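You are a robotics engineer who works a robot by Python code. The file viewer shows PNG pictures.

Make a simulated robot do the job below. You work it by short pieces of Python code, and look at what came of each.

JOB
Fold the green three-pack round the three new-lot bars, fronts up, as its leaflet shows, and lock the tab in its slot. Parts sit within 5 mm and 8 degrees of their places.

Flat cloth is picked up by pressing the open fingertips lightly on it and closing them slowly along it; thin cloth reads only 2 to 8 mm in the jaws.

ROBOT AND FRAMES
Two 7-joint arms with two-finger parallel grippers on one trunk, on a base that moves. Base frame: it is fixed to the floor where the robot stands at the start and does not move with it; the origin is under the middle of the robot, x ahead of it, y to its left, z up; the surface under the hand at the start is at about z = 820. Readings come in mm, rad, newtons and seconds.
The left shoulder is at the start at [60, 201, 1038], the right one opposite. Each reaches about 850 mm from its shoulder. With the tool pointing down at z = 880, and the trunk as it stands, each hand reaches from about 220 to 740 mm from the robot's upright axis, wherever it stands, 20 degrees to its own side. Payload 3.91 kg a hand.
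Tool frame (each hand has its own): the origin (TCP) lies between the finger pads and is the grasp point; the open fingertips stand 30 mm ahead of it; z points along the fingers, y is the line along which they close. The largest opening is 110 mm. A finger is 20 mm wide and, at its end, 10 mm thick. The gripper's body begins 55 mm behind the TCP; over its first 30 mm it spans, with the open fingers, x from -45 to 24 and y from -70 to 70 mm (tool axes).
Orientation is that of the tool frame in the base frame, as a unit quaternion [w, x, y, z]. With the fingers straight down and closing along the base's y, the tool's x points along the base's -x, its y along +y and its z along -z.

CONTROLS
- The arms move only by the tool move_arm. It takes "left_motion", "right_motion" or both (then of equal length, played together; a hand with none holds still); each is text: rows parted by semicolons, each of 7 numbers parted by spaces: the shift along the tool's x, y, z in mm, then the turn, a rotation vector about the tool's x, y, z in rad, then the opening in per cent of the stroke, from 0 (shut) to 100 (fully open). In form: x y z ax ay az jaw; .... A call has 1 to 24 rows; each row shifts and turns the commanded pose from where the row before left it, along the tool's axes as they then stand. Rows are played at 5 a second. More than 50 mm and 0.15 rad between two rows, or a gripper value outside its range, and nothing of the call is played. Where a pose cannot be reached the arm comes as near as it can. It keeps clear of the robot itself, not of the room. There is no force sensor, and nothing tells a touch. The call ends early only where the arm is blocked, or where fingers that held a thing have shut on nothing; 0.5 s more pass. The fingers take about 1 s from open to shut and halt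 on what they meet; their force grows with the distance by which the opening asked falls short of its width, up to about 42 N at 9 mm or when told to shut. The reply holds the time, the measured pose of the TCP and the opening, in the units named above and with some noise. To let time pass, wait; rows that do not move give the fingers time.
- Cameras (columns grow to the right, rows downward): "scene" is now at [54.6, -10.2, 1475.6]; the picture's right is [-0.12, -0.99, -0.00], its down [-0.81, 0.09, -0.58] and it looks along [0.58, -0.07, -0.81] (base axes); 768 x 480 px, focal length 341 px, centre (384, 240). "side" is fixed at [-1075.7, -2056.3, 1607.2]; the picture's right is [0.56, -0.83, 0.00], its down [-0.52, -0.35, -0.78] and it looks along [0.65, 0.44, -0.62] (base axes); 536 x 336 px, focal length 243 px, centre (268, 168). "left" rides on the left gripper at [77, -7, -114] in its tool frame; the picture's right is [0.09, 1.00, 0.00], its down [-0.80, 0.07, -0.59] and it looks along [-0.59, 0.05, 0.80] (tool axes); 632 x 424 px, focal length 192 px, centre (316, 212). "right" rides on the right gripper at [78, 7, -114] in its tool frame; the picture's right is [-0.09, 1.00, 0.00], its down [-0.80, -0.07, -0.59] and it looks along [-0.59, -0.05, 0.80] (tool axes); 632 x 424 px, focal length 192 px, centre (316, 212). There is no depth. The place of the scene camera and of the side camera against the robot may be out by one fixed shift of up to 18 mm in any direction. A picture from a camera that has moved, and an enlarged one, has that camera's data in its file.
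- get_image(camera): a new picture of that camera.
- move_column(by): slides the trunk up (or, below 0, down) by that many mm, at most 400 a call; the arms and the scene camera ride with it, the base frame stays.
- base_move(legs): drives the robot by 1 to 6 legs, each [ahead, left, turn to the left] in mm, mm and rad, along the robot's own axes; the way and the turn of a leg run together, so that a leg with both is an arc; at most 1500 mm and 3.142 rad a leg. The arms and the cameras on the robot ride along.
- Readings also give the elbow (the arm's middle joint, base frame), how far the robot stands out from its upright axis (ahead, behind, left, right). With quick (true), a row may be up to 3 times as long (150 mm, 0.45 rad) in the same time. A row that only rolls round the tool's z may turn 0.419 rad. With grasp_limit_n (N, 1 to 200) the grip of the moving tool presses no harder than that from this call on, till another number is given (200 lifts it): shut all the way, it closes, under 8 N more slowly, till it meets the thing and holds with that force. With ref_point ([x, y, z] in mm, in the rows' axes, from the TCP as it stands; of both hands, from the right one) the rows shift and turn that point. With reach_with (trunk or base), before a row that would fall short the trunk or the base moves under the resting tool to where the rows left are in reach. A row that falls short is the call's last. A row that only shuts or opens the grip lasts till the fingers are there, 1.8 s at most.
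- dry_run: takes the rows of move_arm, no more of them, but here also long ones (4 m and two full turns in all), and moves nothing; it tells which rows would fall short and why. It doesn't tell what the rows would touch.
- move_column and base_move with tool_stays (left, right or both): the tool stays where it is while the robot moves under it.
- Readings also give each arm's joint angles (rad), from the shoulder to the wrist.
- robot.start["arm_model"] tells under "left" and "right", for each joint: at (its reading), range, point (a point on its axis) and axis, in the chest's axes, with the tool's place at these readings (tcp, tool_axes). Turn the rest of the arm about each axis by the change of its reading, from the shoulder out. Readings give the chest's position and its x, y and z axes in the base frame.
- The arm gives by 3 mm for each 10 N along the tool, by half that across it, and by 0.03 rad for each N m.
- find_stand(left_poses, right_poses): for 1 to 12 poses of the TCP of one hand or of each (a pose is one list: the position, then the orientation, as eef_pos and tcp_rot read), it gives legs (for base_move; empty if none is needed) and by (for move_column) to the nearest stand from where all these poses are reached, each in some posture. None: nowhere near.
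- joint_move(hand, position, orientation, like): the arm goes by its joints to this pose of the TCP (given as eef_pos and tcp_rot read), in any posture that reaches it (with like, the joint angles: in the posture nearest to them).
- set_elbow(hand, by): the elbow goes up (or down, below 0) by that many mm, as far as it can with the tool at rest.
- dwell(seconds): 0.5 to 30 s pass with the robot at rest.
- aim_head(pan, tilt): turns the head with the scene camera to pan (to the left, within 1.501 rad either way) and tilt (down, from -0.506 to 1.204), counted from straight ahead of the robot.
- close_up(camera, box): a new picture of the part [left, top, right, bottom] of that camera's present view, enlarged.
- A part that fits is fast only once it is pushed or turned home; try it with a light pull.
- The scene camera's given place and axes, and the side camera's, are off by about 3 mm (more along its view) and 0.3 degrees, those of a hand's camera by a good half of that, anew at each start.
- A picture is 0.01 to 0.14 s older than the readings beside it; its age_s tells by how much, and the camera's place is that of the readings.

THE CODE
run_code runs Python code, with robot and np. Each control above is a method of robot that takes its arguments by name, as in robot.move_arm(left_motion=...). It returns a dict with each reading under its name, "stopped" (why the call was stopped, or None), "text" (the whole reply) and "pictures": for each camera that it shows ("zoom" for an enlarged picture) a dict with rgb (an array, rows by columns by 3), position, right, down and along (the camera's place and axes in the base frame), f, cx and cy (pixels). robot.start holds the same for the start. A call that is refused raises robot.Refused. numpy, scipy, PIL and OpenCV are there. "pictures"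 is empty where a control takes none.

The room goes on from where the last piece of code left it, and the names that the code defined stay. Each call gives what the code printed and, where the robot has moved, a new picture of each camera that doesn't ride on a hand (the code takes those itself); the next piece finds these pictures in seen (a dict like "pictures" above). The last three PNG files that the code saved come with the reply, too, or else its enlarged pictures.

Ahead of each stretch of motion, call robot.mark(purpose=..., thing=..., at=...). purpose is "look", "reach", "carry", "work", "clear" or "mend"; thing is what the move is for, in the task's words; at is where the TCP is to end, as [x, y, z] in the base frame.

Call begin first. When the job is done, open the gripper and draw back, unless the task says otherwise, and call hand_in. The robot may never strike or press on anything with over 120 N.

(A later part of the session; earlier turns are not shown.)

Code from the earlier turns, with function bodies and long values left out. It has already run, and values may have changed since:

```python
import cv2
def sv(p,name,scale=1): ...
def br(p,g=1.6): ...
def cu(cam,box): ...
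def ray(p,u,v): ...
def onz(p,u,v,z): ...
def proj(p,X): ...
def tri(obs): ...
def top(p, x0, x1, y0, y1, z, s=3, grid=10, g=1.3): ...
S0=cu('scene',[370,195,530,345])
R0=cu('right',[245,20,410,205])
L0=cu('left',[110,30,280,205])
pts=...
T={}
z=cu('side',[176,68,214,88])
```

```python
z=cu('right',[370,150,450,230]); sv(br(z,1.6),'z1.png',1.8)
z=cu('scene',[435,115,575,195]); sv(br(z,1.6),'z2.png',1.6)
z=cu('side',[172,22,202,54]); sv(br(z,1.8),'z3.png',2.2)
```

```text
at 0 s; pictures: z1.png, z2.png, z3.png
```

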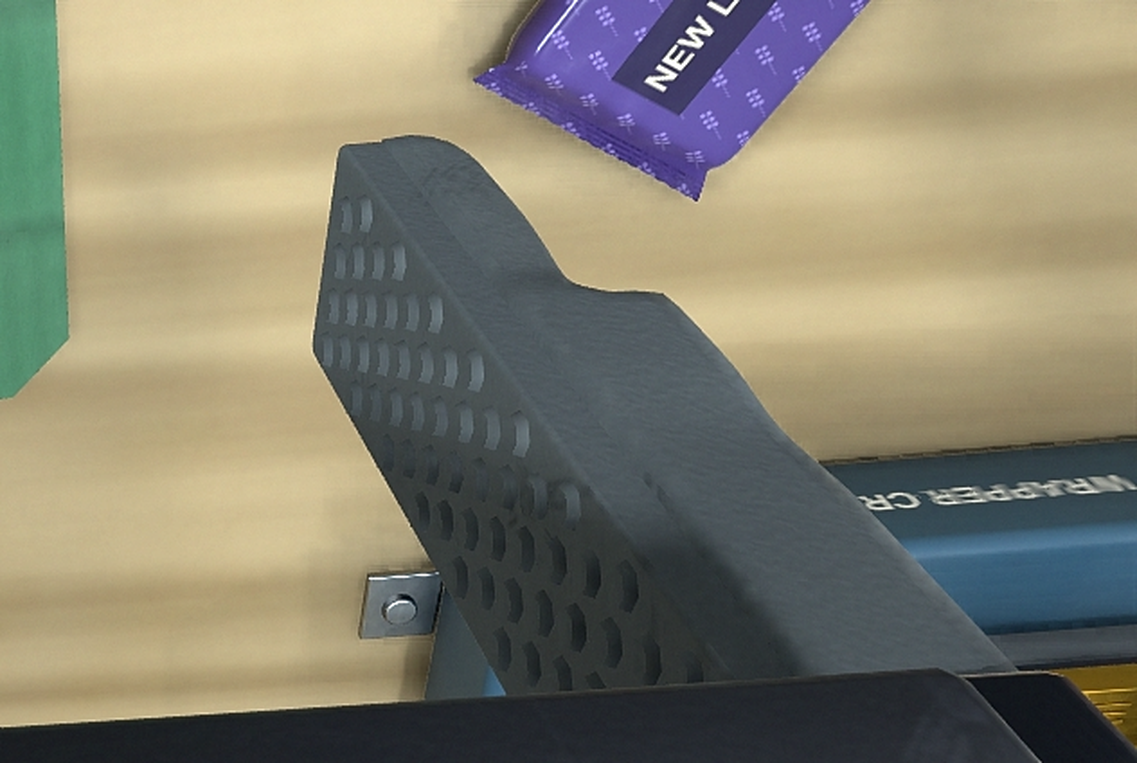

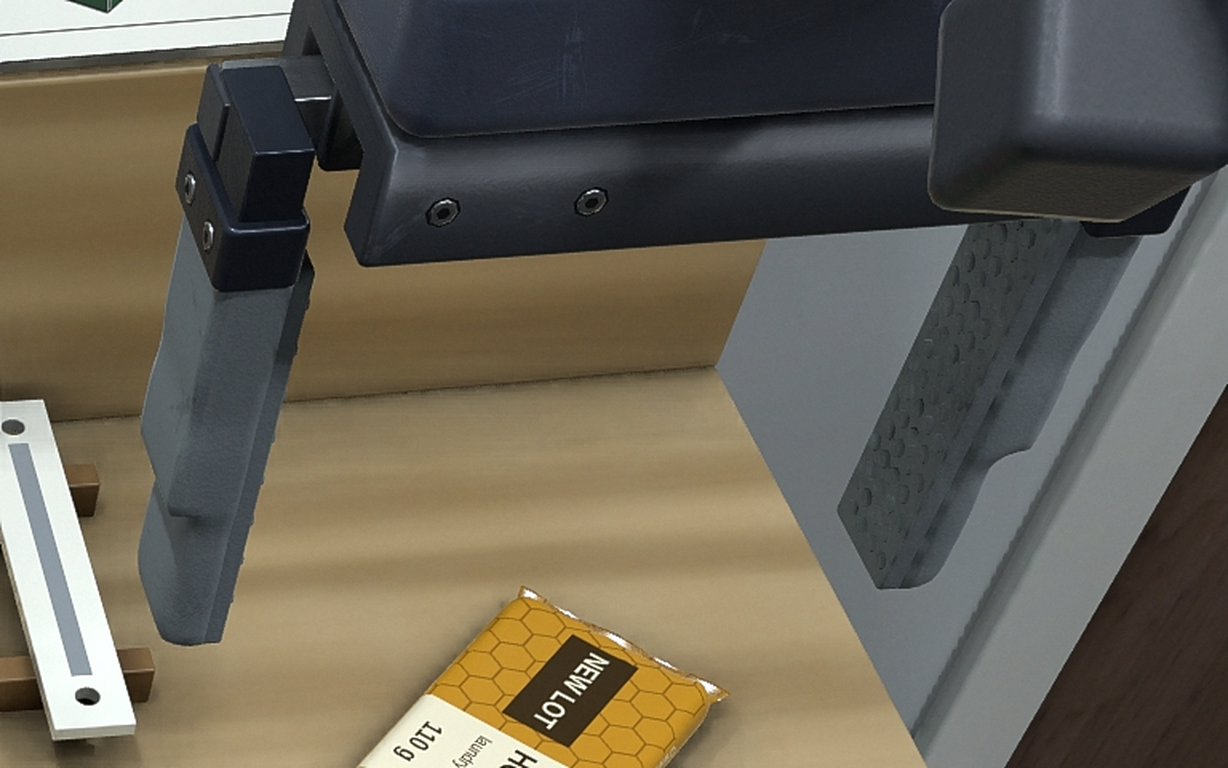

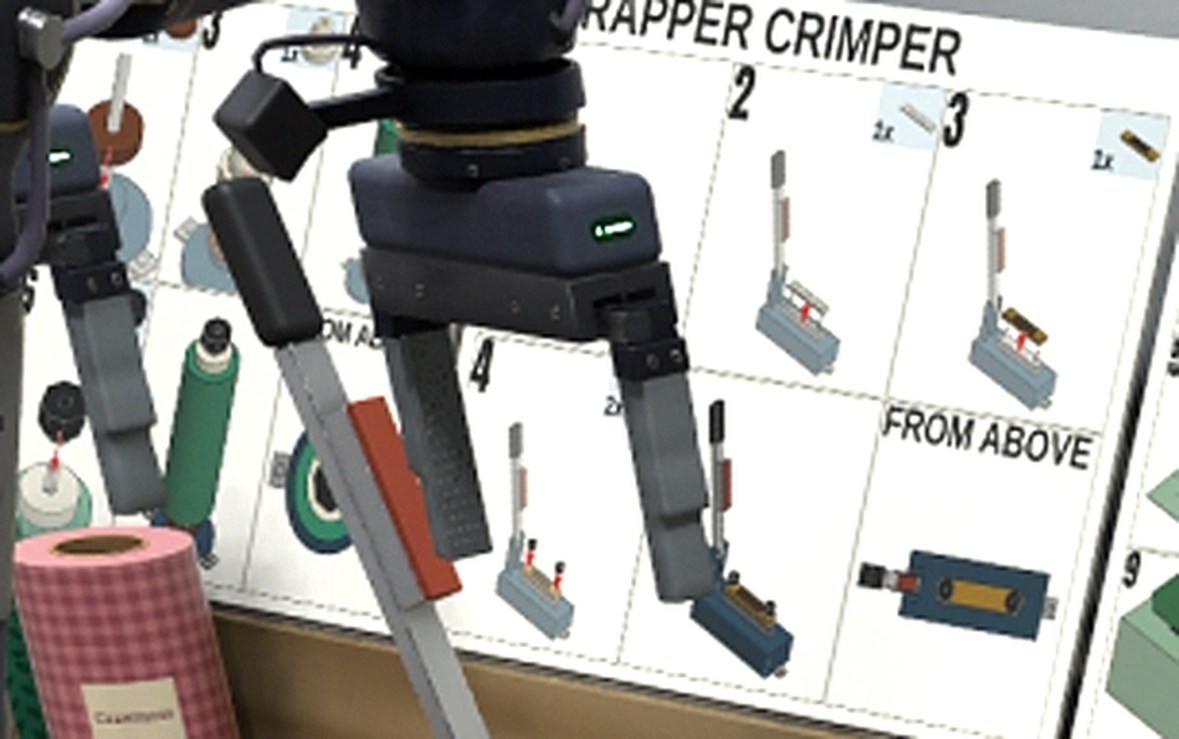

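```python
r=robot.get_image(camera='right'); print(r.keys()); print(r['text'])
for i in range(3):
    p=robot.get_image(camera='right')['pictures']['right']; print(p['position'],p['along'])
RL=cu('right',[385,100,490,175]); LL=cu('left',[255,125,345,190]); RH=cu('right',[240,180,305,230])
sv(RL,'a.png',2);sv(LL,'b.png',2);sv(RH,'c.png',2)
```

```text
dict_keys(['stopped', 'text', 'taken', 'pictures'])
taken
[ 315.3 -205.6 1262.2] [ 0.5912 -0.0528 -0.8048]
[ 315.3 -205.6 1262.2] [ 0.5912 -0.0528 -0.8048]
[ 315.3 -205.6 1262.2] [ 0.5912 -0.0528 -0.8048]
at 0 s; pictures: a.png, b.png, c.png
```

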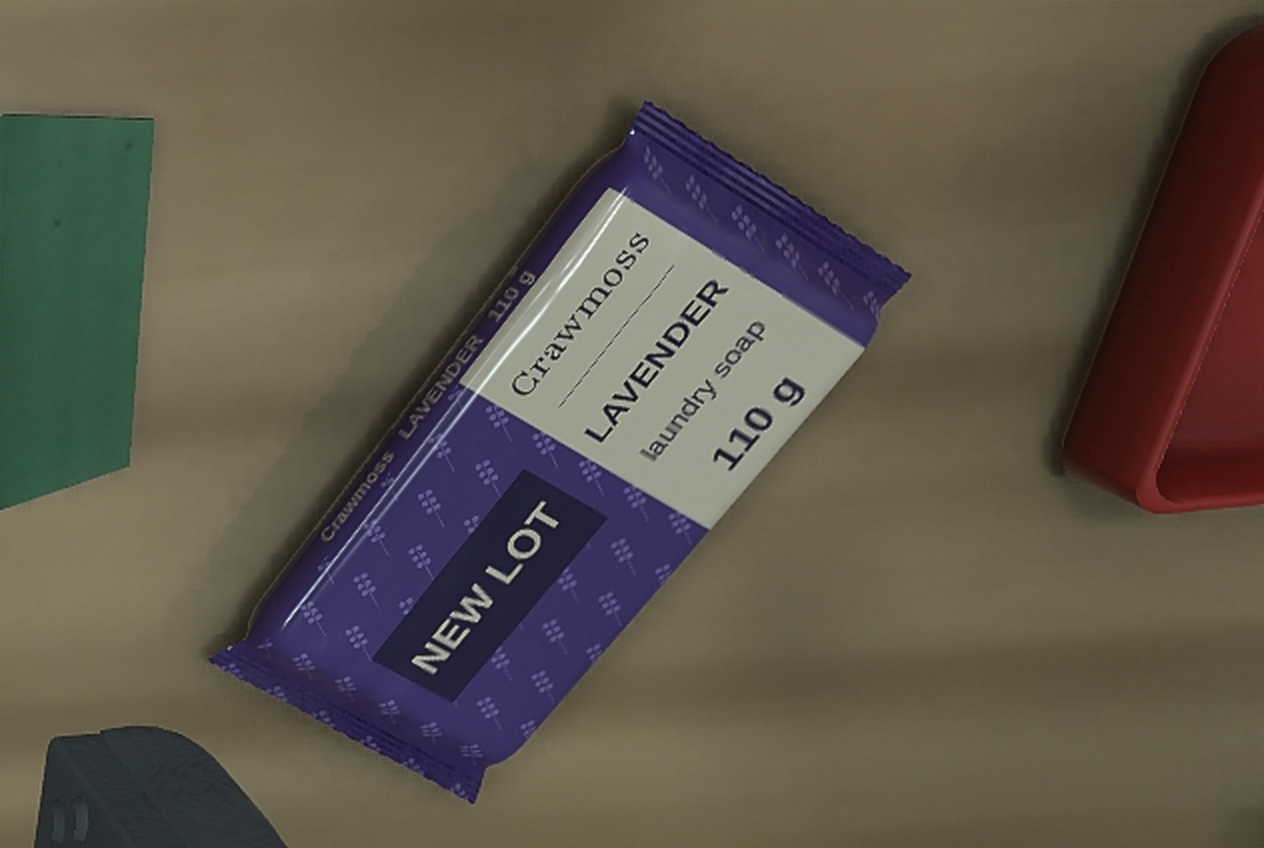

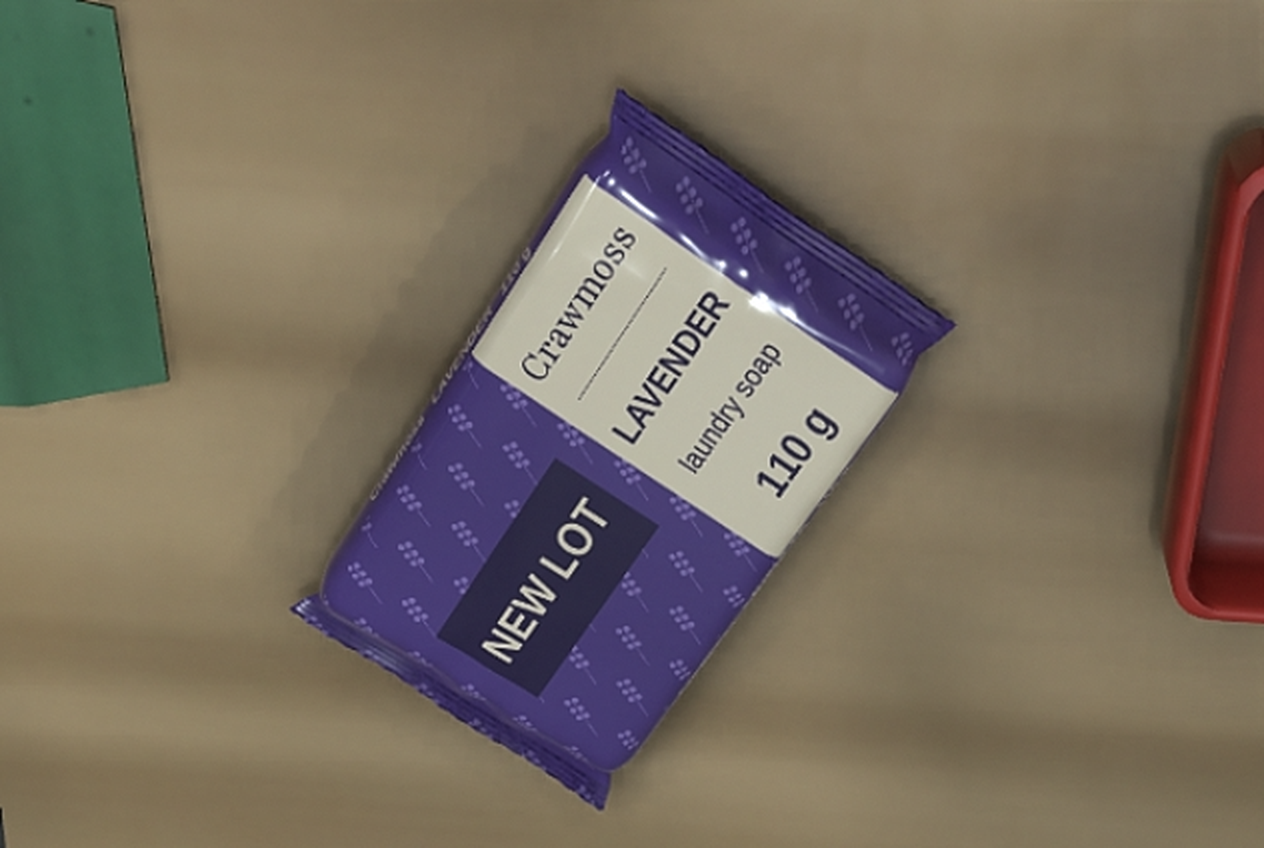

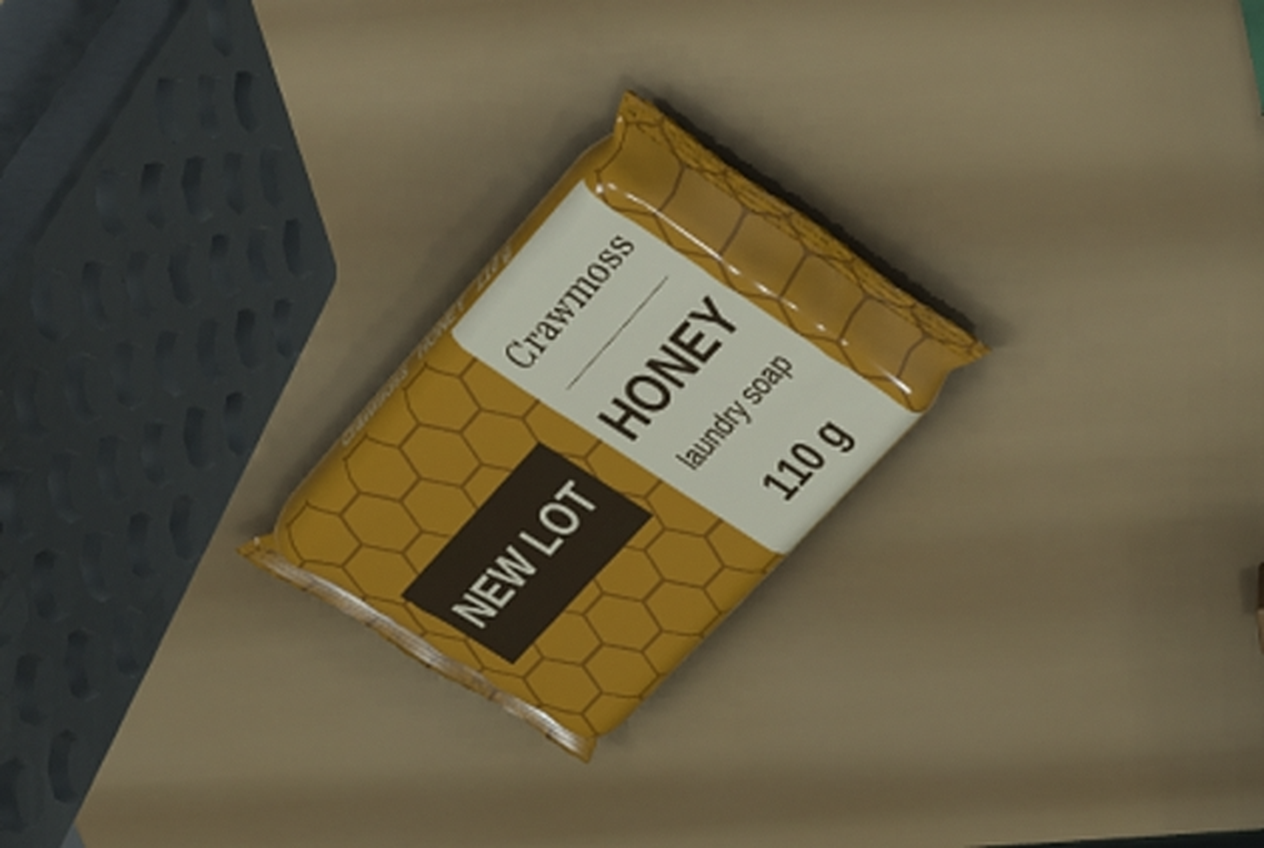

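```python
RM=cu('right',[480,150,555,205]); LH=cu('left',[120,172,190,222]); SM=cu('scene',[205,200,281,252])
sv(RM,'a.png',2);sv(LH,'b.png',2);sv(SM,'c.png',1.5)
```

```text
at 0 s; pictures: a.png, b.png, c.png
```

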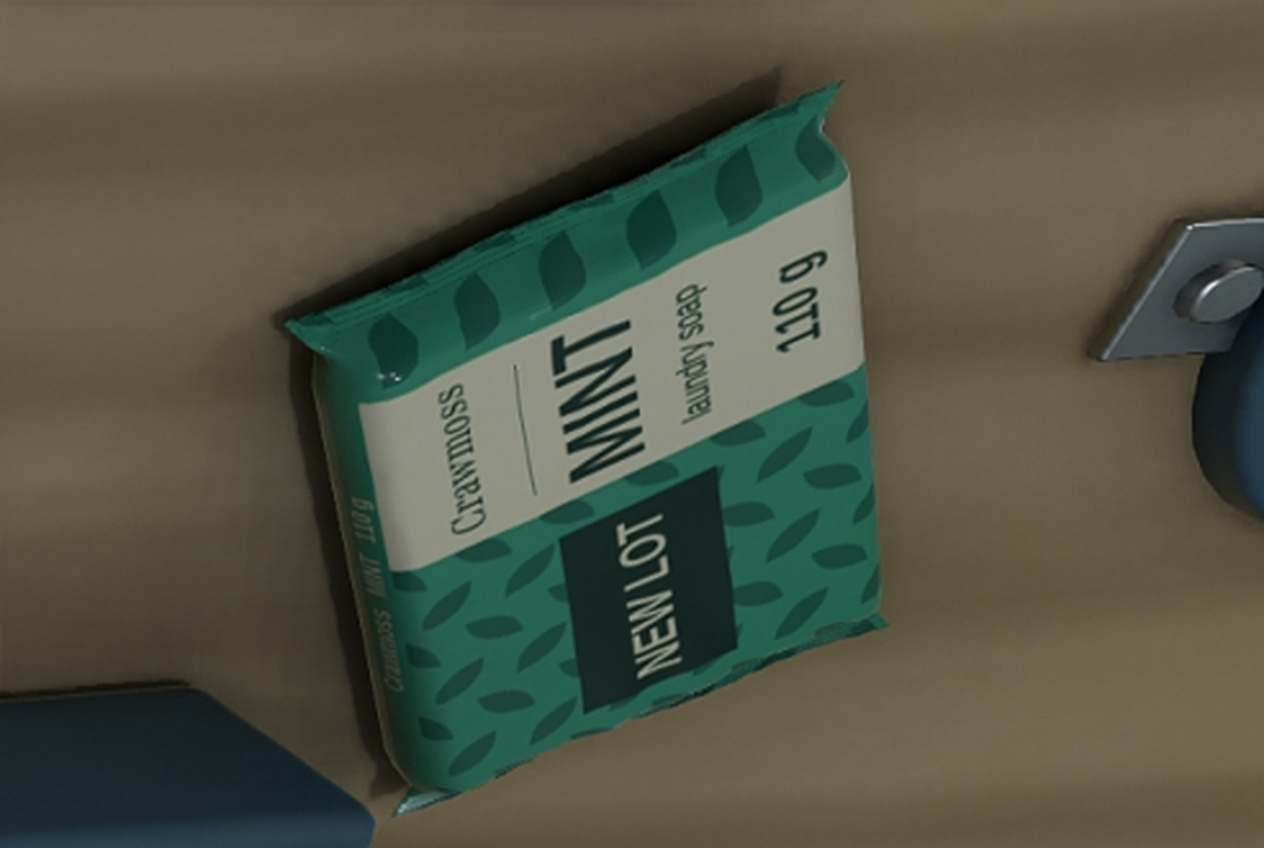

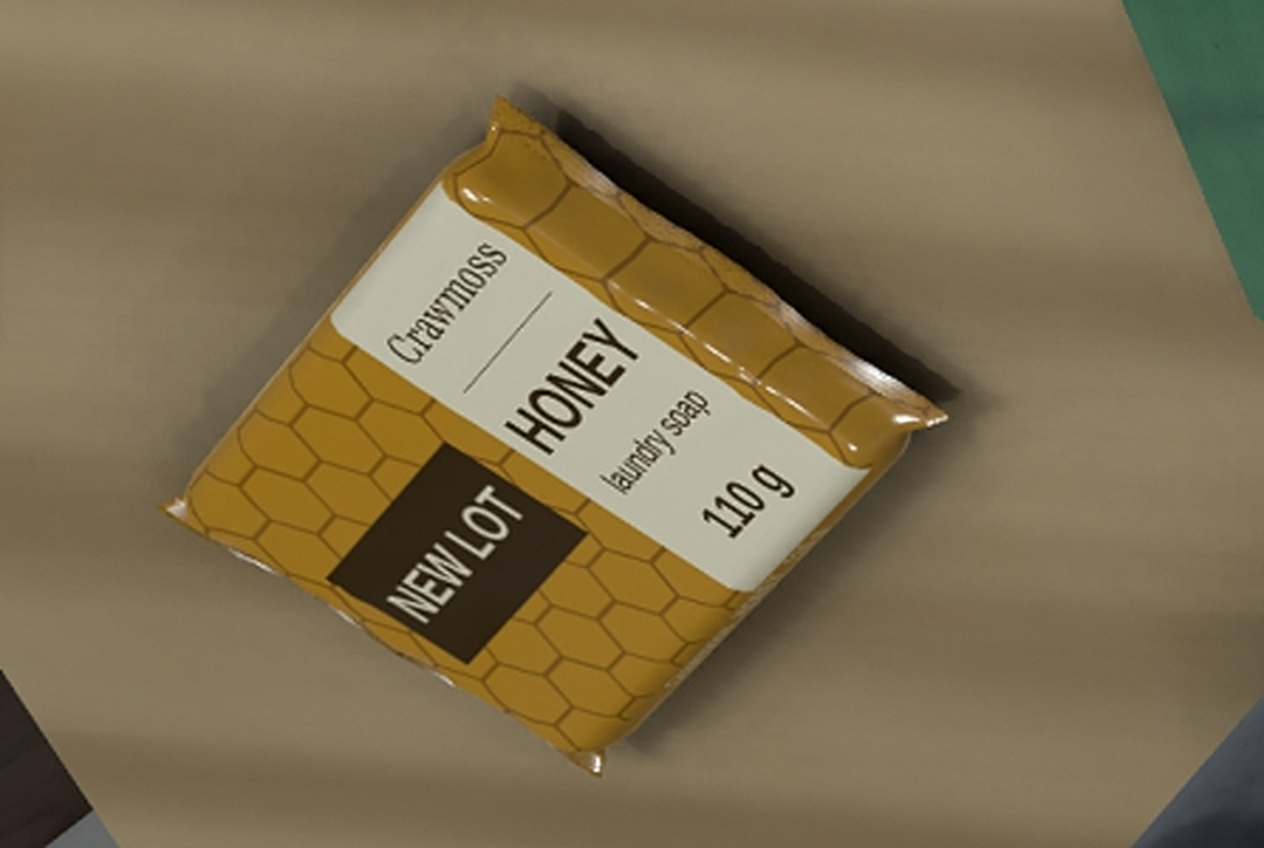

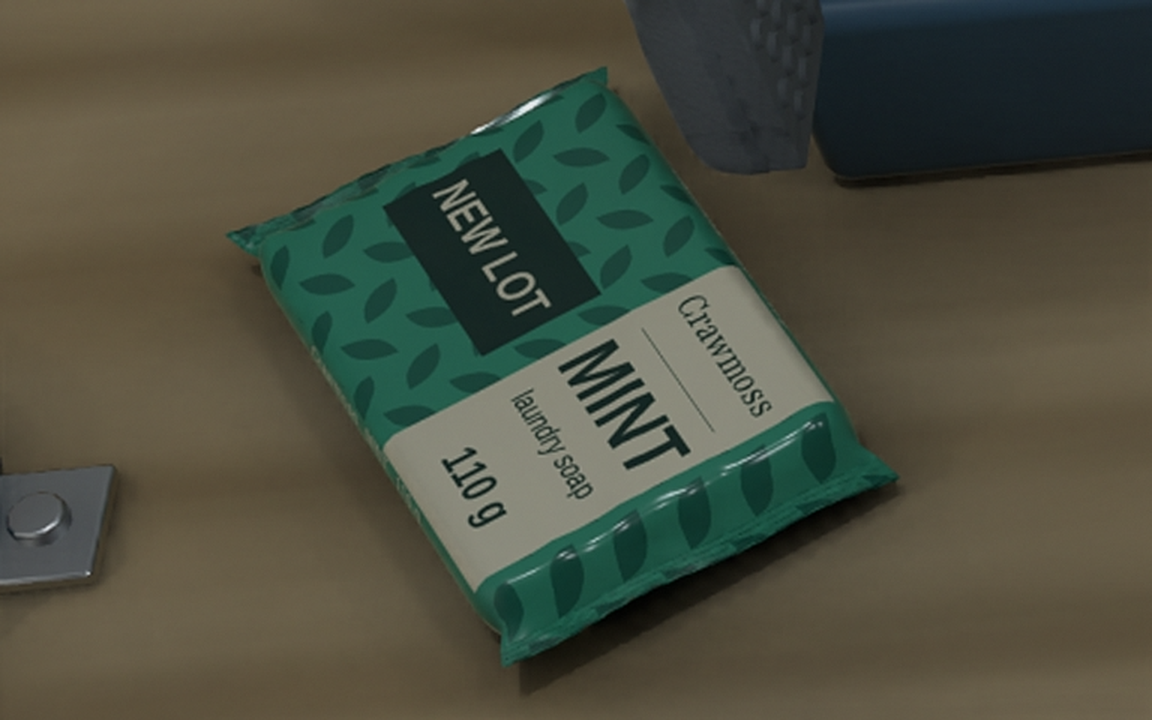

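```python
from scipy.spatial.transform import Rotation as Rot, Slerp
from scipy.optimize import least_squares
OBS=[] # (cam, pic, name, u, v)
def add(cam,p,sc,d):
    for k,(u,v) in d.items(): OBS.append((cam,p,k,u/sc,v/sc))
add('scene',S0,1.5,{k:v[0] for k,v in pts.items()});add('right',R0,2,{k:v[1] for k,v in pts.items()});add('left',L0,2,{k:v[2] for k,v in pts.items()})
add('scene',S0,1.5,{'topL0':(363,117),'topL1':(387,86),'topR1':(556,61),'topR0':(594,80)})
add('right',R0,2,{'topL0':(770,759),'topL1':(742,786),'topR1':(587,807),'topR0':(554,785)})
add('left',L0,2,{'topR1':(656,803),'topR0':(616,777)})
def bar(n,l): return {n+str(i):x for i,x in enumerate(l)}
add('right',RL,2,bar('lav',[(645,100),(912,274),(475,805),(208,658),(524,469),(607,517),(455,703),(374,658)]))
add('left',LL,2,bar('lav',[(618,88),(957,324),(603,810),(290,609),(556,459),(658,525),(539,697),(438,635)]))
add('right',RH,2,bar('hon',[(628,90),(992,349),(588,764),(235,549),(540,442),(653,514),(513,665),(401,597)]))
add('left',LH,2,bar('hon',[(498,95),(948,417),(601,777),(159,509),(446,441),(589,535),(468,665),(326,578)]))
add('right',RM,2,bar('min',[(285,324),(843,80),(889,624),(393,816),(558,538),(719,466),(738,648),(584,714)]))
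add('scene',SM,1.5,bar('min',[(900,478),(501,666),(225,236),(606,66),(600,294),(483,357),(384,205),(499,148)]))
CAL={c:np.zeros(6) for c in('left','right','scene')}
def fix(cam,p,cal=None):
    e=(cal or CAL)[cam]
    M=np.stack([p['right'],p['down'],p['along']],1)
    M2=M@Rot.from_rotvec(e[3:]).as_matrix()
    q=dict(p);q['position']=np.array(p['position'])+M@e[:3];q['right'],q['down'],q['along']=M2.T
    return q
FLAT=[k for k in pts if not k.startswith(('lid','slot'))]+['topL0','topL1','topR0','topR1']
EXTRA=[]
def ba(verbose=True):
    names=sorted({o[2] for o in OBS})
    X0=[]
    for n in names:
        ob=[(o[1],o[3],o[4]) for o in OBS if o[2]==n]
        X0.append(tri(ob)[0] if len(ob)>1 else onz(*ob[0],821.5))
    poses=sorted({(o[0],)+tuple(o[1]['position']) for o in OBS})
    groups={}
    for o in OBS: groups.setdefault(id(o[1]),[]).append(o)
    x0=np.concatenate([np.zeros(18),[821.5],np.zeros(6*len(poses)),np.ravel(X0)])
    def un(x):
        cal={c:x[6*i:6*i+6]*np.array([1,1,1,1e-3,1e-3,1e-3]) for i,c in enumerate(('left','right','scene'))}
        pe=x[19:19+6*len(poses)].reshape(-1,6)
        return cal,x[18],pe,dict(zip(names,x[19+6*len(poses):].reshape(-1,3)))
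    def f(x):
        cal,zt,pe,P=un(x);r=[]
        for g in groups.values():
            cam,p=g[0][:2]
            k=poses.index((cam,)+tuple(p['position']))
            q=fix(cam,p,{cam:cal[cam]+pe[k]*np.array([1,1,1,1e-3,1e-3,1e-3])})
            r.append(((proj(q,np.array([P[o[2]] for o in g]))-np.array([o[3:] for o in g]))/0.6).ravel())
        r.append(x[:12]/np.array([1.7,1.7,2.5,3,3,3]*2));r.append(x[12:18]/np.array([10,10,10,5,5,5]))
        r.append((pe/np.array([.3,.3,.3,.7,.7,.7])).ravel())
        r.append(np.array([(P[k][2]-zt)/0.15 for k in FLAT if k in P]));r.append([(zt-821.5)/3])
        for e in EXTRA: r.append(e(cal,zt,P))
        return np.concatenate(r)
    s=least_squares(f,x0,loss='soft_l1',f_scale=2)
    cal,zt,pe,P=un(s.x)
    C=np.linalg.pinv(s.jac.T@s.jac)
    if verbose: print('rms',np.sqrt(np.mean(s.fun**2)).round(2),'zt',zt.round(2),'+-',np.sqrt(C[18,18]).round(2));print(s.x[:18].reshape(3,6).round(2));print(np.sqrt(np.diag(C))[:18].reshape(3,6).round(2))
    CAL.update(cal)
    return P,zt
P,zt=ba()
for k in P: print(k,P[k].round(1))
def barpose(P,n):
    c=np.mean([P[n+str(i)] for i in range(4)],0)
    d=(P[n+'2']+P[n+'3']-P[n+'0']-P[n+'1'])/2
    w=(P[n+'1']+P[n+'2']-P[n+'0']-P[n+'3'])/2
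    return c,np.degrees(np.arctan2(d[1],d[0])),np.linalg.norm(d),np.linalg.norm(w),np.mean([P[n+str(i)][2] for i in range(4,8)])
for n in('lav','min','hon'): print(n,barpose(P,n))
```

```text
rms 0.48 zt 820.1 +- 2.65
[[-0.88 -0.73 -0.72  1.03  1.91  2.23]
 [ 0.93  1.15 -0.31 -1.15 -2.39 -1.  ]
 [-2.49  9.16  0.89  0.15 -0.72 -1.06]]
[[1.53 1.39 1.76 2.28 2.23 2.07]
 [1.54 1.43 1.69 2.32 2.38 2.03]
 [2.09 2.24 2.98 2.73 2.72 2.1 ]]
baseBL [ 471.5 -125.6  820.1]
baseBR [ 479.7 -249.7  820.1]
baseFL [ 398.8 -131.3  820.1]
baseFR [ 407.8 -255.5  820.1]
flapL_B [460.2 -44.9 820.1]
flapL_F [398.4 -49.2 820.1]
flapR_B [ 480.5 -332.   820.1]
flapR_F [ 418.3 -336.   820.1]
hon0 [ 543.3 -338.8  825.5]
hon1 [ 593.5 -291.1  827.3]
hon2 [ 673.6 -375.7  826. ]
hon3 [ 623.  -423.9  825.4]
hon4 [ 600.3 -364.7  833.7]
hon5 [ 616.3 -349.9  833.6]
hon6 [ 645.  -380.4  833.3]
hon7 [ 629.  -395.2  833.5]
lav0 [401.5  34.1 828.8]
lav1 [436.7  94.4 824.7]
lav2 [536.2  35.8 829.6]
lav3 [500.6 -24.3 824.8]
lav4 [463.3  25.7 834.9]
lav5 [474.2  44.2 834.7]
lav6 [510.1  23.4 834.9]
lav7 [498.8   4.7 835.3]
lid_L [ 270.5 -144.7  820. ]
lid_R [ 278.8 -259.6  820.6]
min0 [554.8 213.4 823.1]
min1 [518.7 273.1 828.7]
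min2 [617.2 333.1 829.1]
min3 [653.2 273.2 825.4]
min4 [592.  264.2 834.2]
min5 [579.9 282.1 834.9]
min6 [615.8 303.6 835.1]
min7 [627.7 285.8 834.1]
slotL [ 316.6 -176.9  820.7]
slotR [ 319.7 -221.2  821. ]
topL0 [ 565.5 -119.9  820.1]
topL1 [ 583.6 -135.2  820.1]
topR0 [ 574.6 -242.7  820.1]
topR1 [ 590.  -225.7  820.1]
lav (array([468.733202  ,  35.00174547, 826.95302673]), np.float64(-30.520325353800104), np.float64(115.20602117603556), np.float64(69.83046662653985), np.float64(834.9332877299707))
min (array([585.98920219, 273.21143362, 826.60377993]), np.float64(31.323532411991224), np.float64(115.21644764589932), np.float64(70.00251709341448), np.float64(834.5858684690257))
hon (array([ 608.34178644, -357.37731915,  826.06168433]), np.float64(-46.72235287171278), np.float64(116.54741941456085), np.float64(69.57383365340132), np.float64(833.5253482006831))
at 0 s; pictures: none, as the robot has not moved
```

```python
RC=cu('right',[430,170,632,320]); SC=cu('scene',[150,80,380,230]); DC=cu('side',[160,22,215,76]); LC=cu('left',[260,170,440,270])
sv(br(RC,1.3),'a.png',2);sv(br(SC,1.3),'b.png',1.5);sv(br(DC,1.3),'c.png',2.5)
```

```text
at 0 s; pictures: a.png, b.png, c.png
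```

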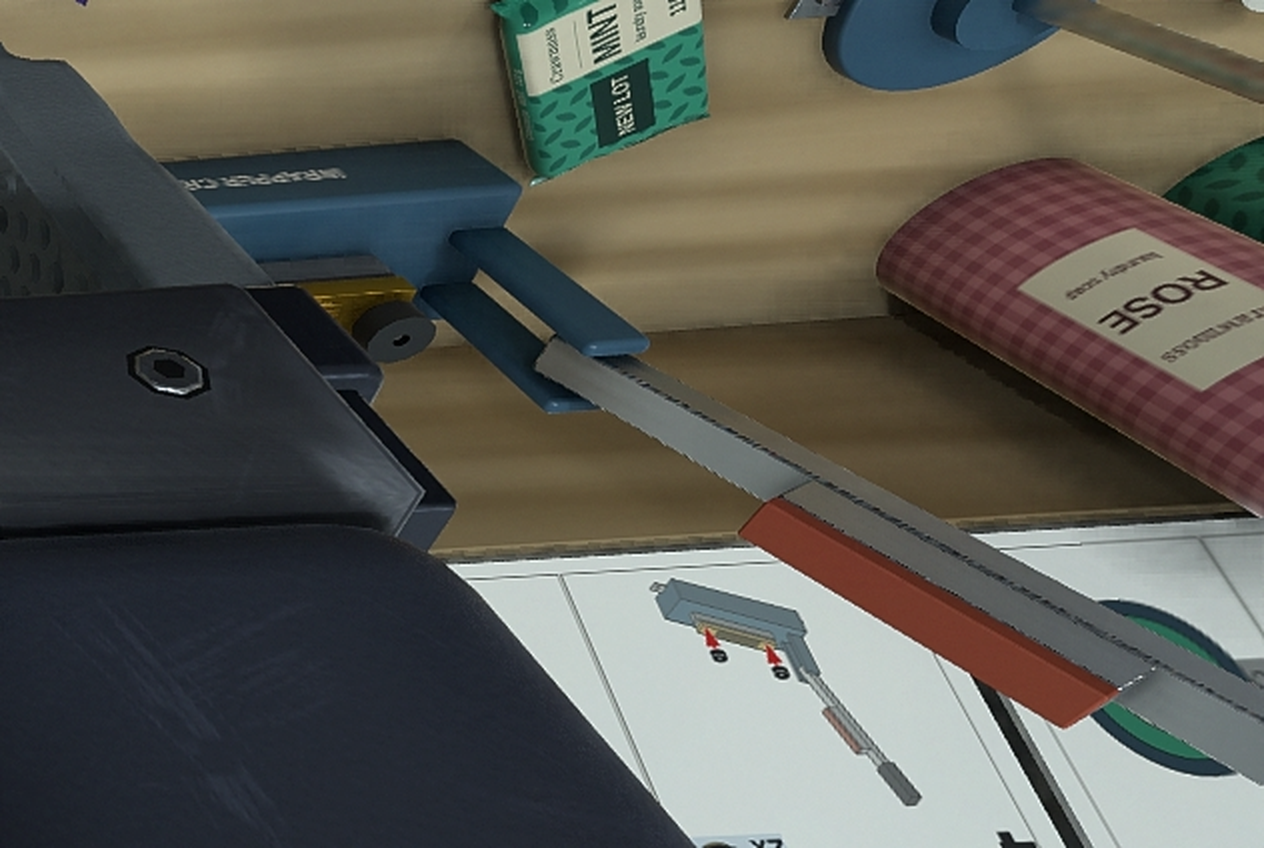

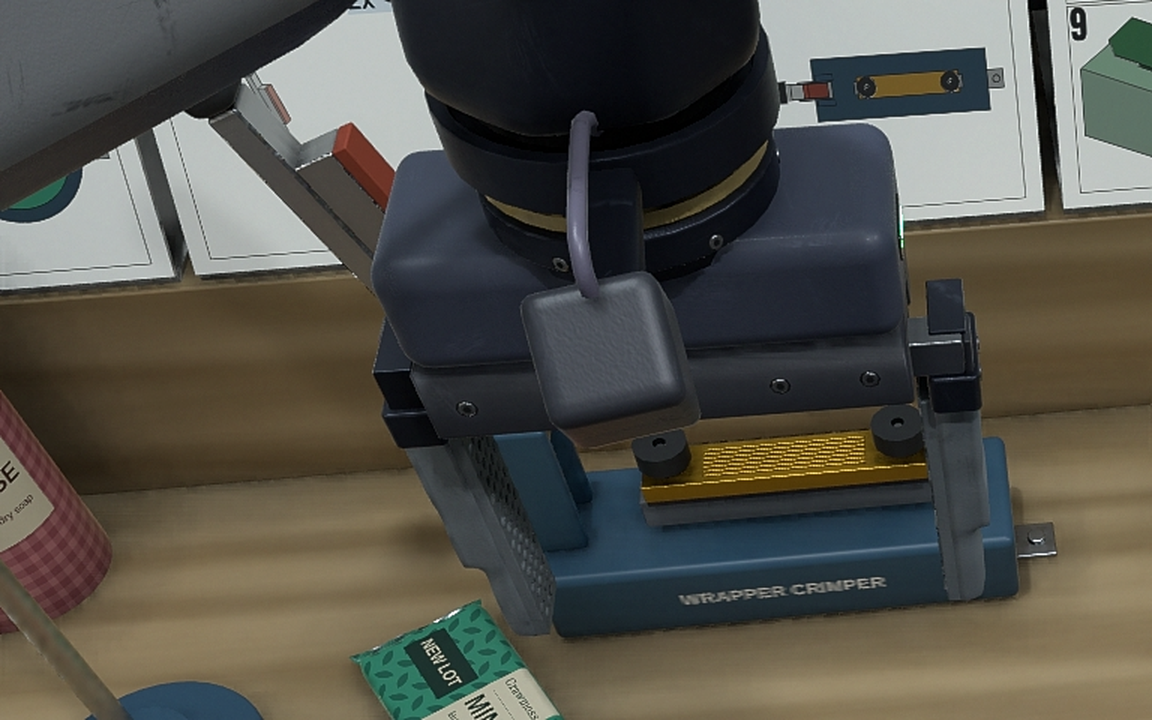

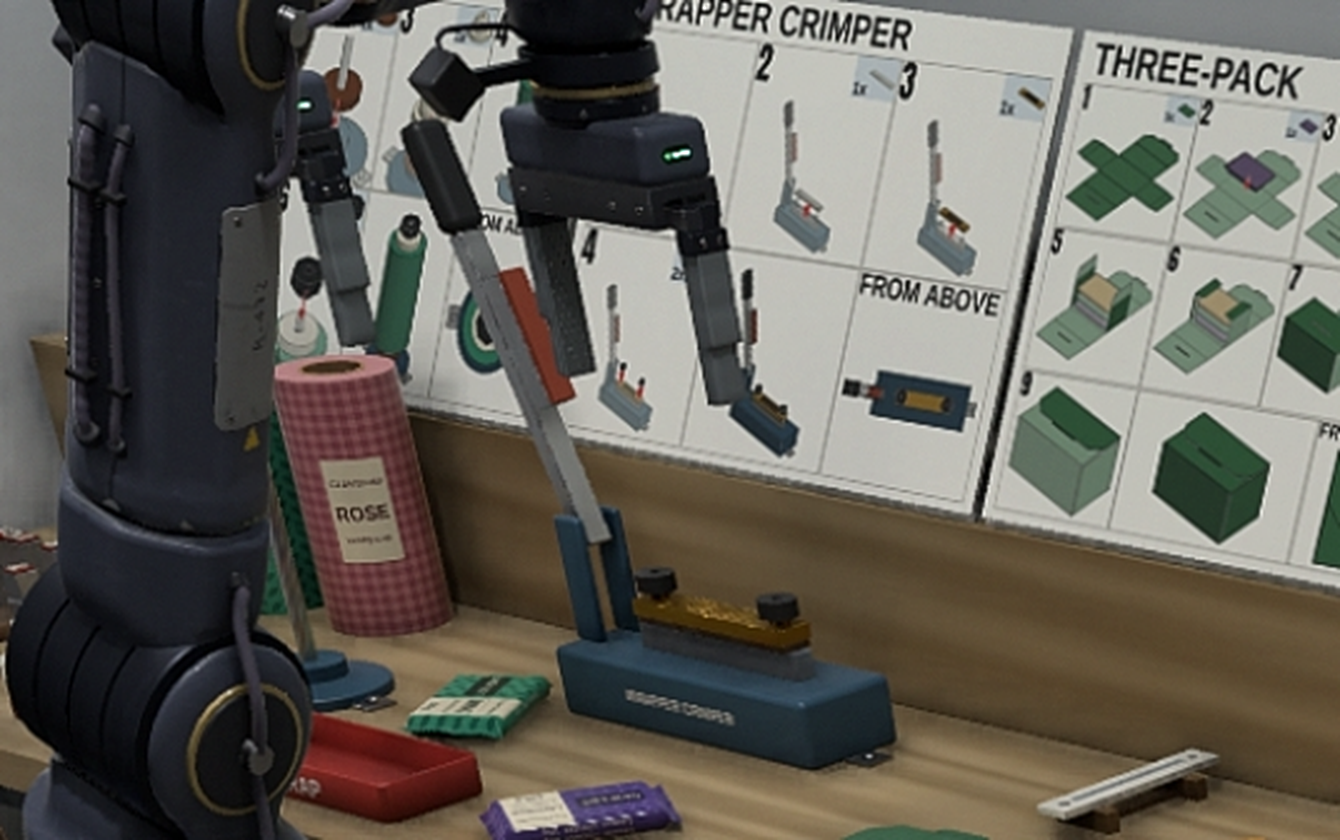

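```python
rc=fix('right',RC);sc_=fix('scene',SC)
print('crimper front-left foot',tri([(rc,459/2,140/2),(sc_,558/1.5,637/1.5)]))
print('front right foot',onz(sc_,1017/1.5,596/1.5,819))
print('post foot',tri([(rc,452/2,233/2),(sc_,586/1.5,546/1.5)]))
print('post top',tri([(rc,648/2,340/2),(DC,556/2.5,518/2.5)]))
print('red top',tri([(rc,1118/2,692/2),(sc_,332/1.5,152/1.5),(DC,500/2.5,274/2.5)]))
def onx(p,u,v,x):
    o,d=ray(p,u,v); return o+d*(x-o[0])/d[0]
print('handle top',onx(DC,420/2.5,120/2.5,660))
S=fix('scene',robot.start['pictures']['scene'])
c=onz(S,177,240,828);print('spindle',c,onx(S,113,165,c[0]))
for z in (780,820,860): print('chest edge',onz(S,380,386,z),onz(S,490,398,z))
print('strip',onz(S,446,195,845),onz(S,436,157,845),'riser',onz(S,470,157,819),'tray',onz(S,297,255,845),onz(S,297,286,845),onz(S,212,263,845))
D=cu('side',[95,0,255,110]);sv(br(D,1.8),'a.png',2.5)
```

```text
crimper front-left foot (array([626.09092201, 232.3664974 , 821.13528614]), [np.float64(0.033151254621426304), np.float64(0.03315125462134706)])
front right foot [628.86527912  -4.83098154 819.        ]
post foot (array([646.59467824, 207.95154383, 864.52977411]), [np.float64(0.06386505536480395), np.float64(0.06386505536475222)])
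post top (array([632.88185354, 205.48015632, 956.244203  ]), [np.float64(4.506192132052164), np.float64(4.506192132052187)])
red top (array([ 657.35091804,  244.88805831, 1088.10104474]), [np.float64(3.9335145452693596), np.float64(4.285339830721138), np.float64(8.184552701601609)])
handle top [ 660.          286.39658694 1178.17723457]
spindle [558.75348858 415.57181665 828.        ] [ 558.75348858  416.17964657 1055.96578401]
chest edge [199.65210698 -16.69261178 780.        ] [ 155.10544401 -218.2655088   780.        ]
chest edge [190.85515871 -16.1256575  820.        ] [ 148.89257349 -206.00564634  820.        ]
chest edge [182.05821043 -15.55870321 860.        ] [ 142.67970298 -193.74578388  860.        ]
strip [ 610.38510616 -226.8264327   845.        ] [ 751.27743962 -230.64747972  845.        ] riser [ 769.45605565 -335.71766162  819.        ] tray [473.53277071 134.94141637 845.        ] [396.94275139 132.48870686 845.        ] [473.84286494 315.47403574 845.        ]
at 0 s; pictures: a.png
```

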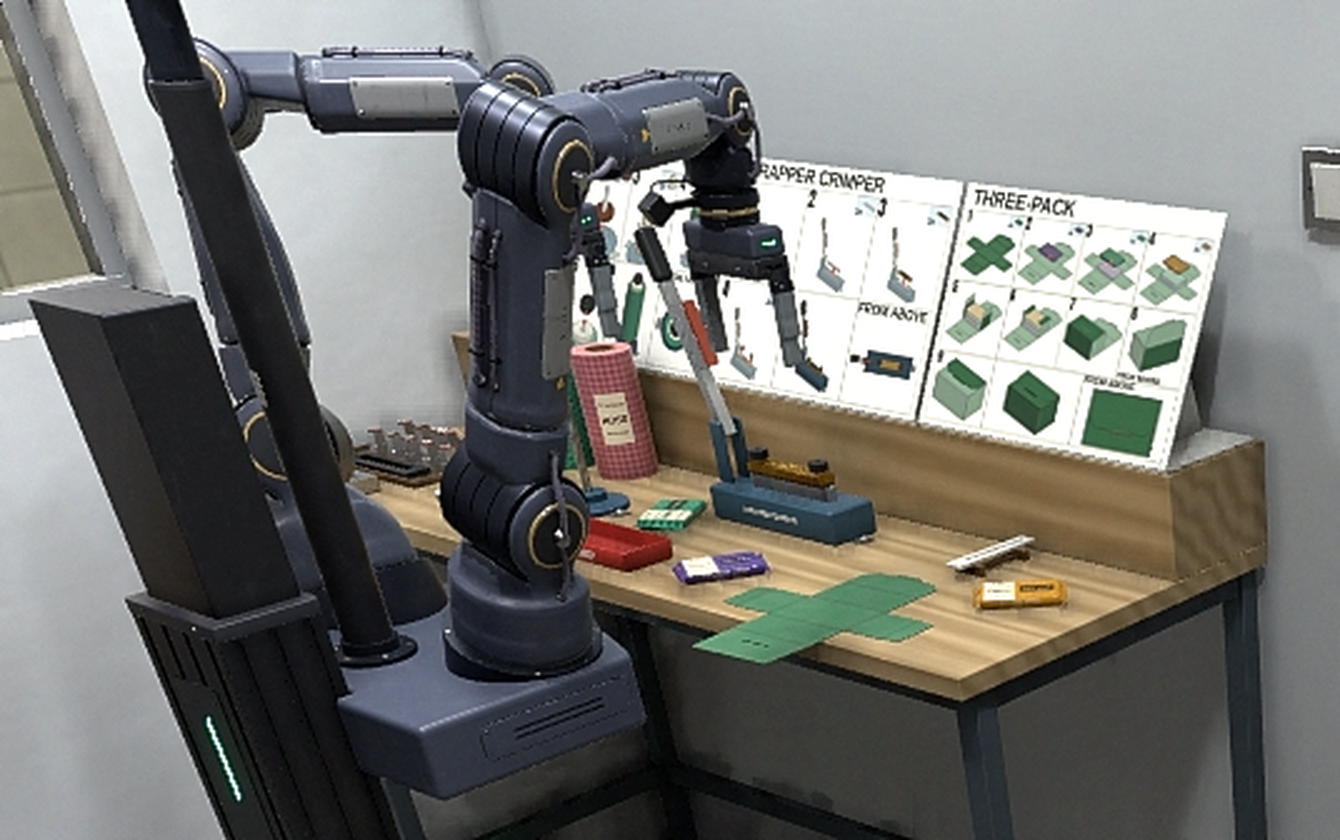

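```python
R0m=np.diag([-1.,1,-1])
def Rz(d): return Rot.from_euler('z',d,degrees=True).as_matrix()
def Ry(d): return Rot.from_euler('y',d,degrees=True).as_matrix()
def Rx(d): return Rot.from_euler('x',d,degrees=True).as_matrix()
def ori(yaw,lean=0,side=0): return Rz(yaw)@R0m@Ry(-lean)@Rx(side)   # lean>0: hand leans to its camera's side
def q2R(q): return Rot.from_quat([q[1],q[2],q[3],q[0]]).as_matrix()
def R2q(R):
    q=Rot.from_matrix(R).as_quat(); return [q[3],q[0],q[1],q[2]]
def at(p,R,jaw,ref=(0,0,30)): return (np.array(p,float)-R@np.array(ref,float),R,float(jaw))  # ref point of tool at p; jaw in mm
st=robot.start
CMD={h:(np.array(st[h+'_eef_pos'],float),q2R(st[h+'_tcp_rot']),110.) for h in('left','right')}
LAST=st; LOG=[]
def rows(p0,ps):
    out=[];mx=[0,0]
    for p in ps:
        d=p0[1].T@(p[0]-p0[0]); w=Rot.from_matrix(p0[1].T@p[1]).as_rotvec()
        mx=[max(mx[0],np.linalg.norm(d)),max(mx[1],np.linalg.norm(w))]
        out.append('%.3f %.3f %.3f %.5f %.5f %.5f %.2f'%(*d,*w,np.clip(p[2]/1.1,0,100)));p0=p
    return '; '.join(out),mx
def prof(n,a=0.2,b=0.25):
    t=(np.arange(n)+.5)/n
    v=np.minimum(1,np.minimum(t/a if a else 1,(1-t)/b if b else 1))*np.ones(n)
    return np.cumsum(v)/v.sum()
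def bez(c,s):
    c=[np.array(x,float) for x in c]
    while len(c)>1: c=[c[i]*(1-s)+c[i+1]*s for i in range(len(c)-1)]
    return c[0]
def path(p0,p1,n,via=(),a=0.2,b=0.25,rot=(0,1),jaw=(0,1),Rf=None):
    out=[];w=Rot.from_matrix(p0[1].T@p1[1]).as_rotvec()
    for s in prof(n,a,b):
        sr=np.clip((s-rot[0])/(rot[1]-rot[0]),0,1); sj=np.clip((s-jaw[0])/(jaw[1]-jaw[0]),0,1)
        out.append((bez([p0[0],*via,p1[0]],s),Rf(sr) if Rf else p0[1]@Rot.from_rotvec(w*sr).as_matrix(),p0[2]+(p1[2]-p0[2])*sj))
    return out
def meas(h,r=None):
    r=r or LAST; return (np.array(r[h+'_eef_pos'],float),q2R(r[h+'_tcp_rot']),r[h+'_opening'])
def rep(r):
    print('t',r['time'],'stopped',r['stopped'],'chest',r['chest position'])
    for h in('left','right'):
        m=meas(h,r);c=CMD[h]
        print(h,'tip',(m[0]+m[1][:,2]*30).round(1),'err',(m[0]-c[0]).round(1),'rot',(Rot.from_matrix(m[1]@c[1].T).as_rotvec()*1e3).round(0),'jaw',m[2],'q',np.round(np.degrees(r[h+'_joint angles'])),'elbow',r[h+'_elbow'])
def go(left=None,right=None,**kw):
    global LAST
    n=max(len(x) for x in(left,right) if x)
    arg={};end={}
    for h,ps in(('left',left),('right',right)):
        if ps:
            ps=list(ps)+[ps[-1]]*(n-len(ps))
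            arg[h+'_motion'],mx=rows(CMD[h],ps);end[h]=ps[-1]
            if not kw.get('quick'): assert mx[0]<=50 and mx[1]<=0.15,(h,mx)
    r=robot.move_arm(**arg,**kw)
    CMD.update(end);LAST=r;LOG.append((dict(CMD),{k:v for k,v in r.items() if k!='pictures'}));rep(r)
    if r['stopped']: print(r['text'])
    return r
def dry(left=None,right=None):
    arg={};n=max(len(x) for x in(left,right) if x)
    for h,ps in(('left',left),('right',right)):
        if ps:
            ps=list(ps)+[ps[-1]]*(n-len(ps))
            arg[h+'_motion'],mx=rows(CMD[h],ps);print(h,np.round(mx,3))
    print(robot.dry_run(**arg)['text'])
def u2(d): return np.array([np.cos(np.radians(d)),np.sin(np.radians(d)),0])
up=np.array([0,0,1.])
ZT=820.
BC=np.array([439.5,-190.5,ZT]);BY=4.0
lav=np.array([468.7,35.0,ZT]);mint=np.array([586,273.2,ZT]);hon=np.array([608.3,-357.4,ZT])
gm=at(mint-10*u2(31.3)+up*6,ori(31.3,20),82)
pm=at(BC-10*u2(94)+up*24,ori(94,20),60)
dry(left=[gm,at([470,100,950],ori(60,20),60),pm],right=[at(lav+up*3,ori(-30.5),90),at(hon+up*3,ori(-46.7),90),at([500,-520,930],ori(20),60)])
dry(left=[gm,at([470,100,950],ori(60,20),60),pm],right=[at(lav+up*3,ori(-30.5),90),at(hon+up*3,ori(-46.7),90)])
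```

```text
left [404.858   0.649]
right [416.492   1.164]
every row is in reach
left [404.858   0.649]
right [416.492   0.53 ]
every row is in reach
at 0 s; pictures: scene, side
```

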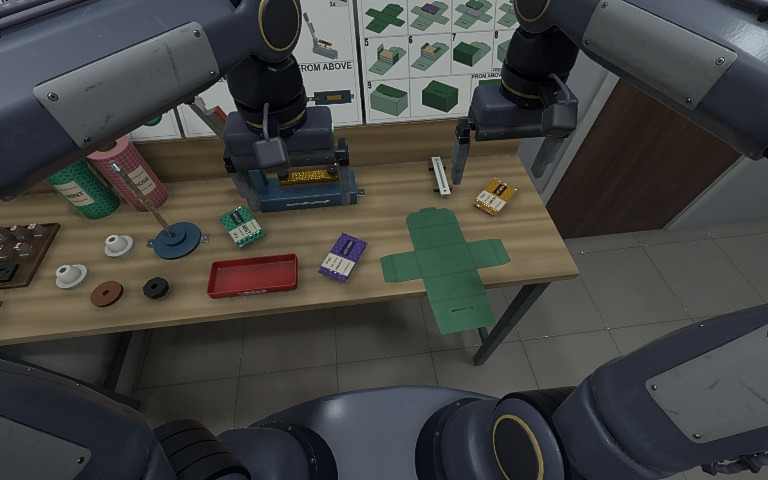

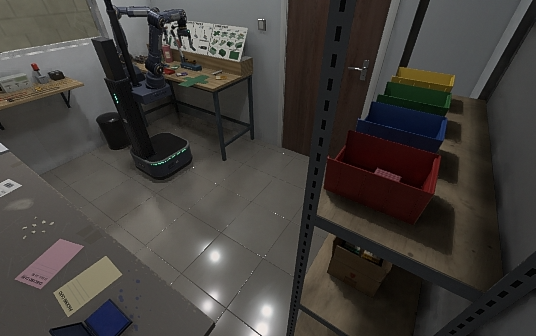

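```python
pl=(gm[0]-gm[1][:,2]*55,gm[1],84.)
pr=at(lav+up*50,ori(-30.5),90)
robot.mark(purpose='reach',thing='lavender bar (right hand) and mint bar (left hand)',at=list(at(lav+up*4,ori(-30.5),90)[0]))
L=path(CMD['left'],pl,14,via=[[480,235,1080]],rot=(0,.85))
R=path(CMD['right'],pr,15,via=[[440,-130,1040],[468,35,1000]],rot=(0,.85))
r=go(left=L,right=R)
R1=cu('right',[190,60,450,235]);L1=cu('left',[190,60,450,235])
sv(R1,'a.png',2);sv(L1,'b.png',2)
R1b=cu('right',[0,0,240,190]);sv(R1b,'c.png',2)
for h,p in(('left',L1),('right',R1)):
    m=meas(h);print(h,m[1].T@(p['position']-m[0]))
```

```text
t 4.3 stopped None chest [2.7, 0.6, 1038.4]
left tip [559.5 259.3 880.4] err [-1.9  1.1  2.7] rot [ 1. -1. -1.] jaw 85.2 q [-15.  37. -20.  96. -34.  34.  55.] elbow [254.1, 243.5, 1312.9]
right tip [468.3  36.1 870.4] err [-0.3  1.   0.4] rot [5. 3. 6.] jaw 88.9 q [-24.  52.  10.  86. -30.  57.  81.] elbow [302.5, -170.7, 1274.5]
left [  78.22004499   -7.79393673 -114.13268205]
right [  77.67224081    6.09298696 -113.40400574]
at 4 s; pictures: scene, side, a.png, b.png, c.png
```

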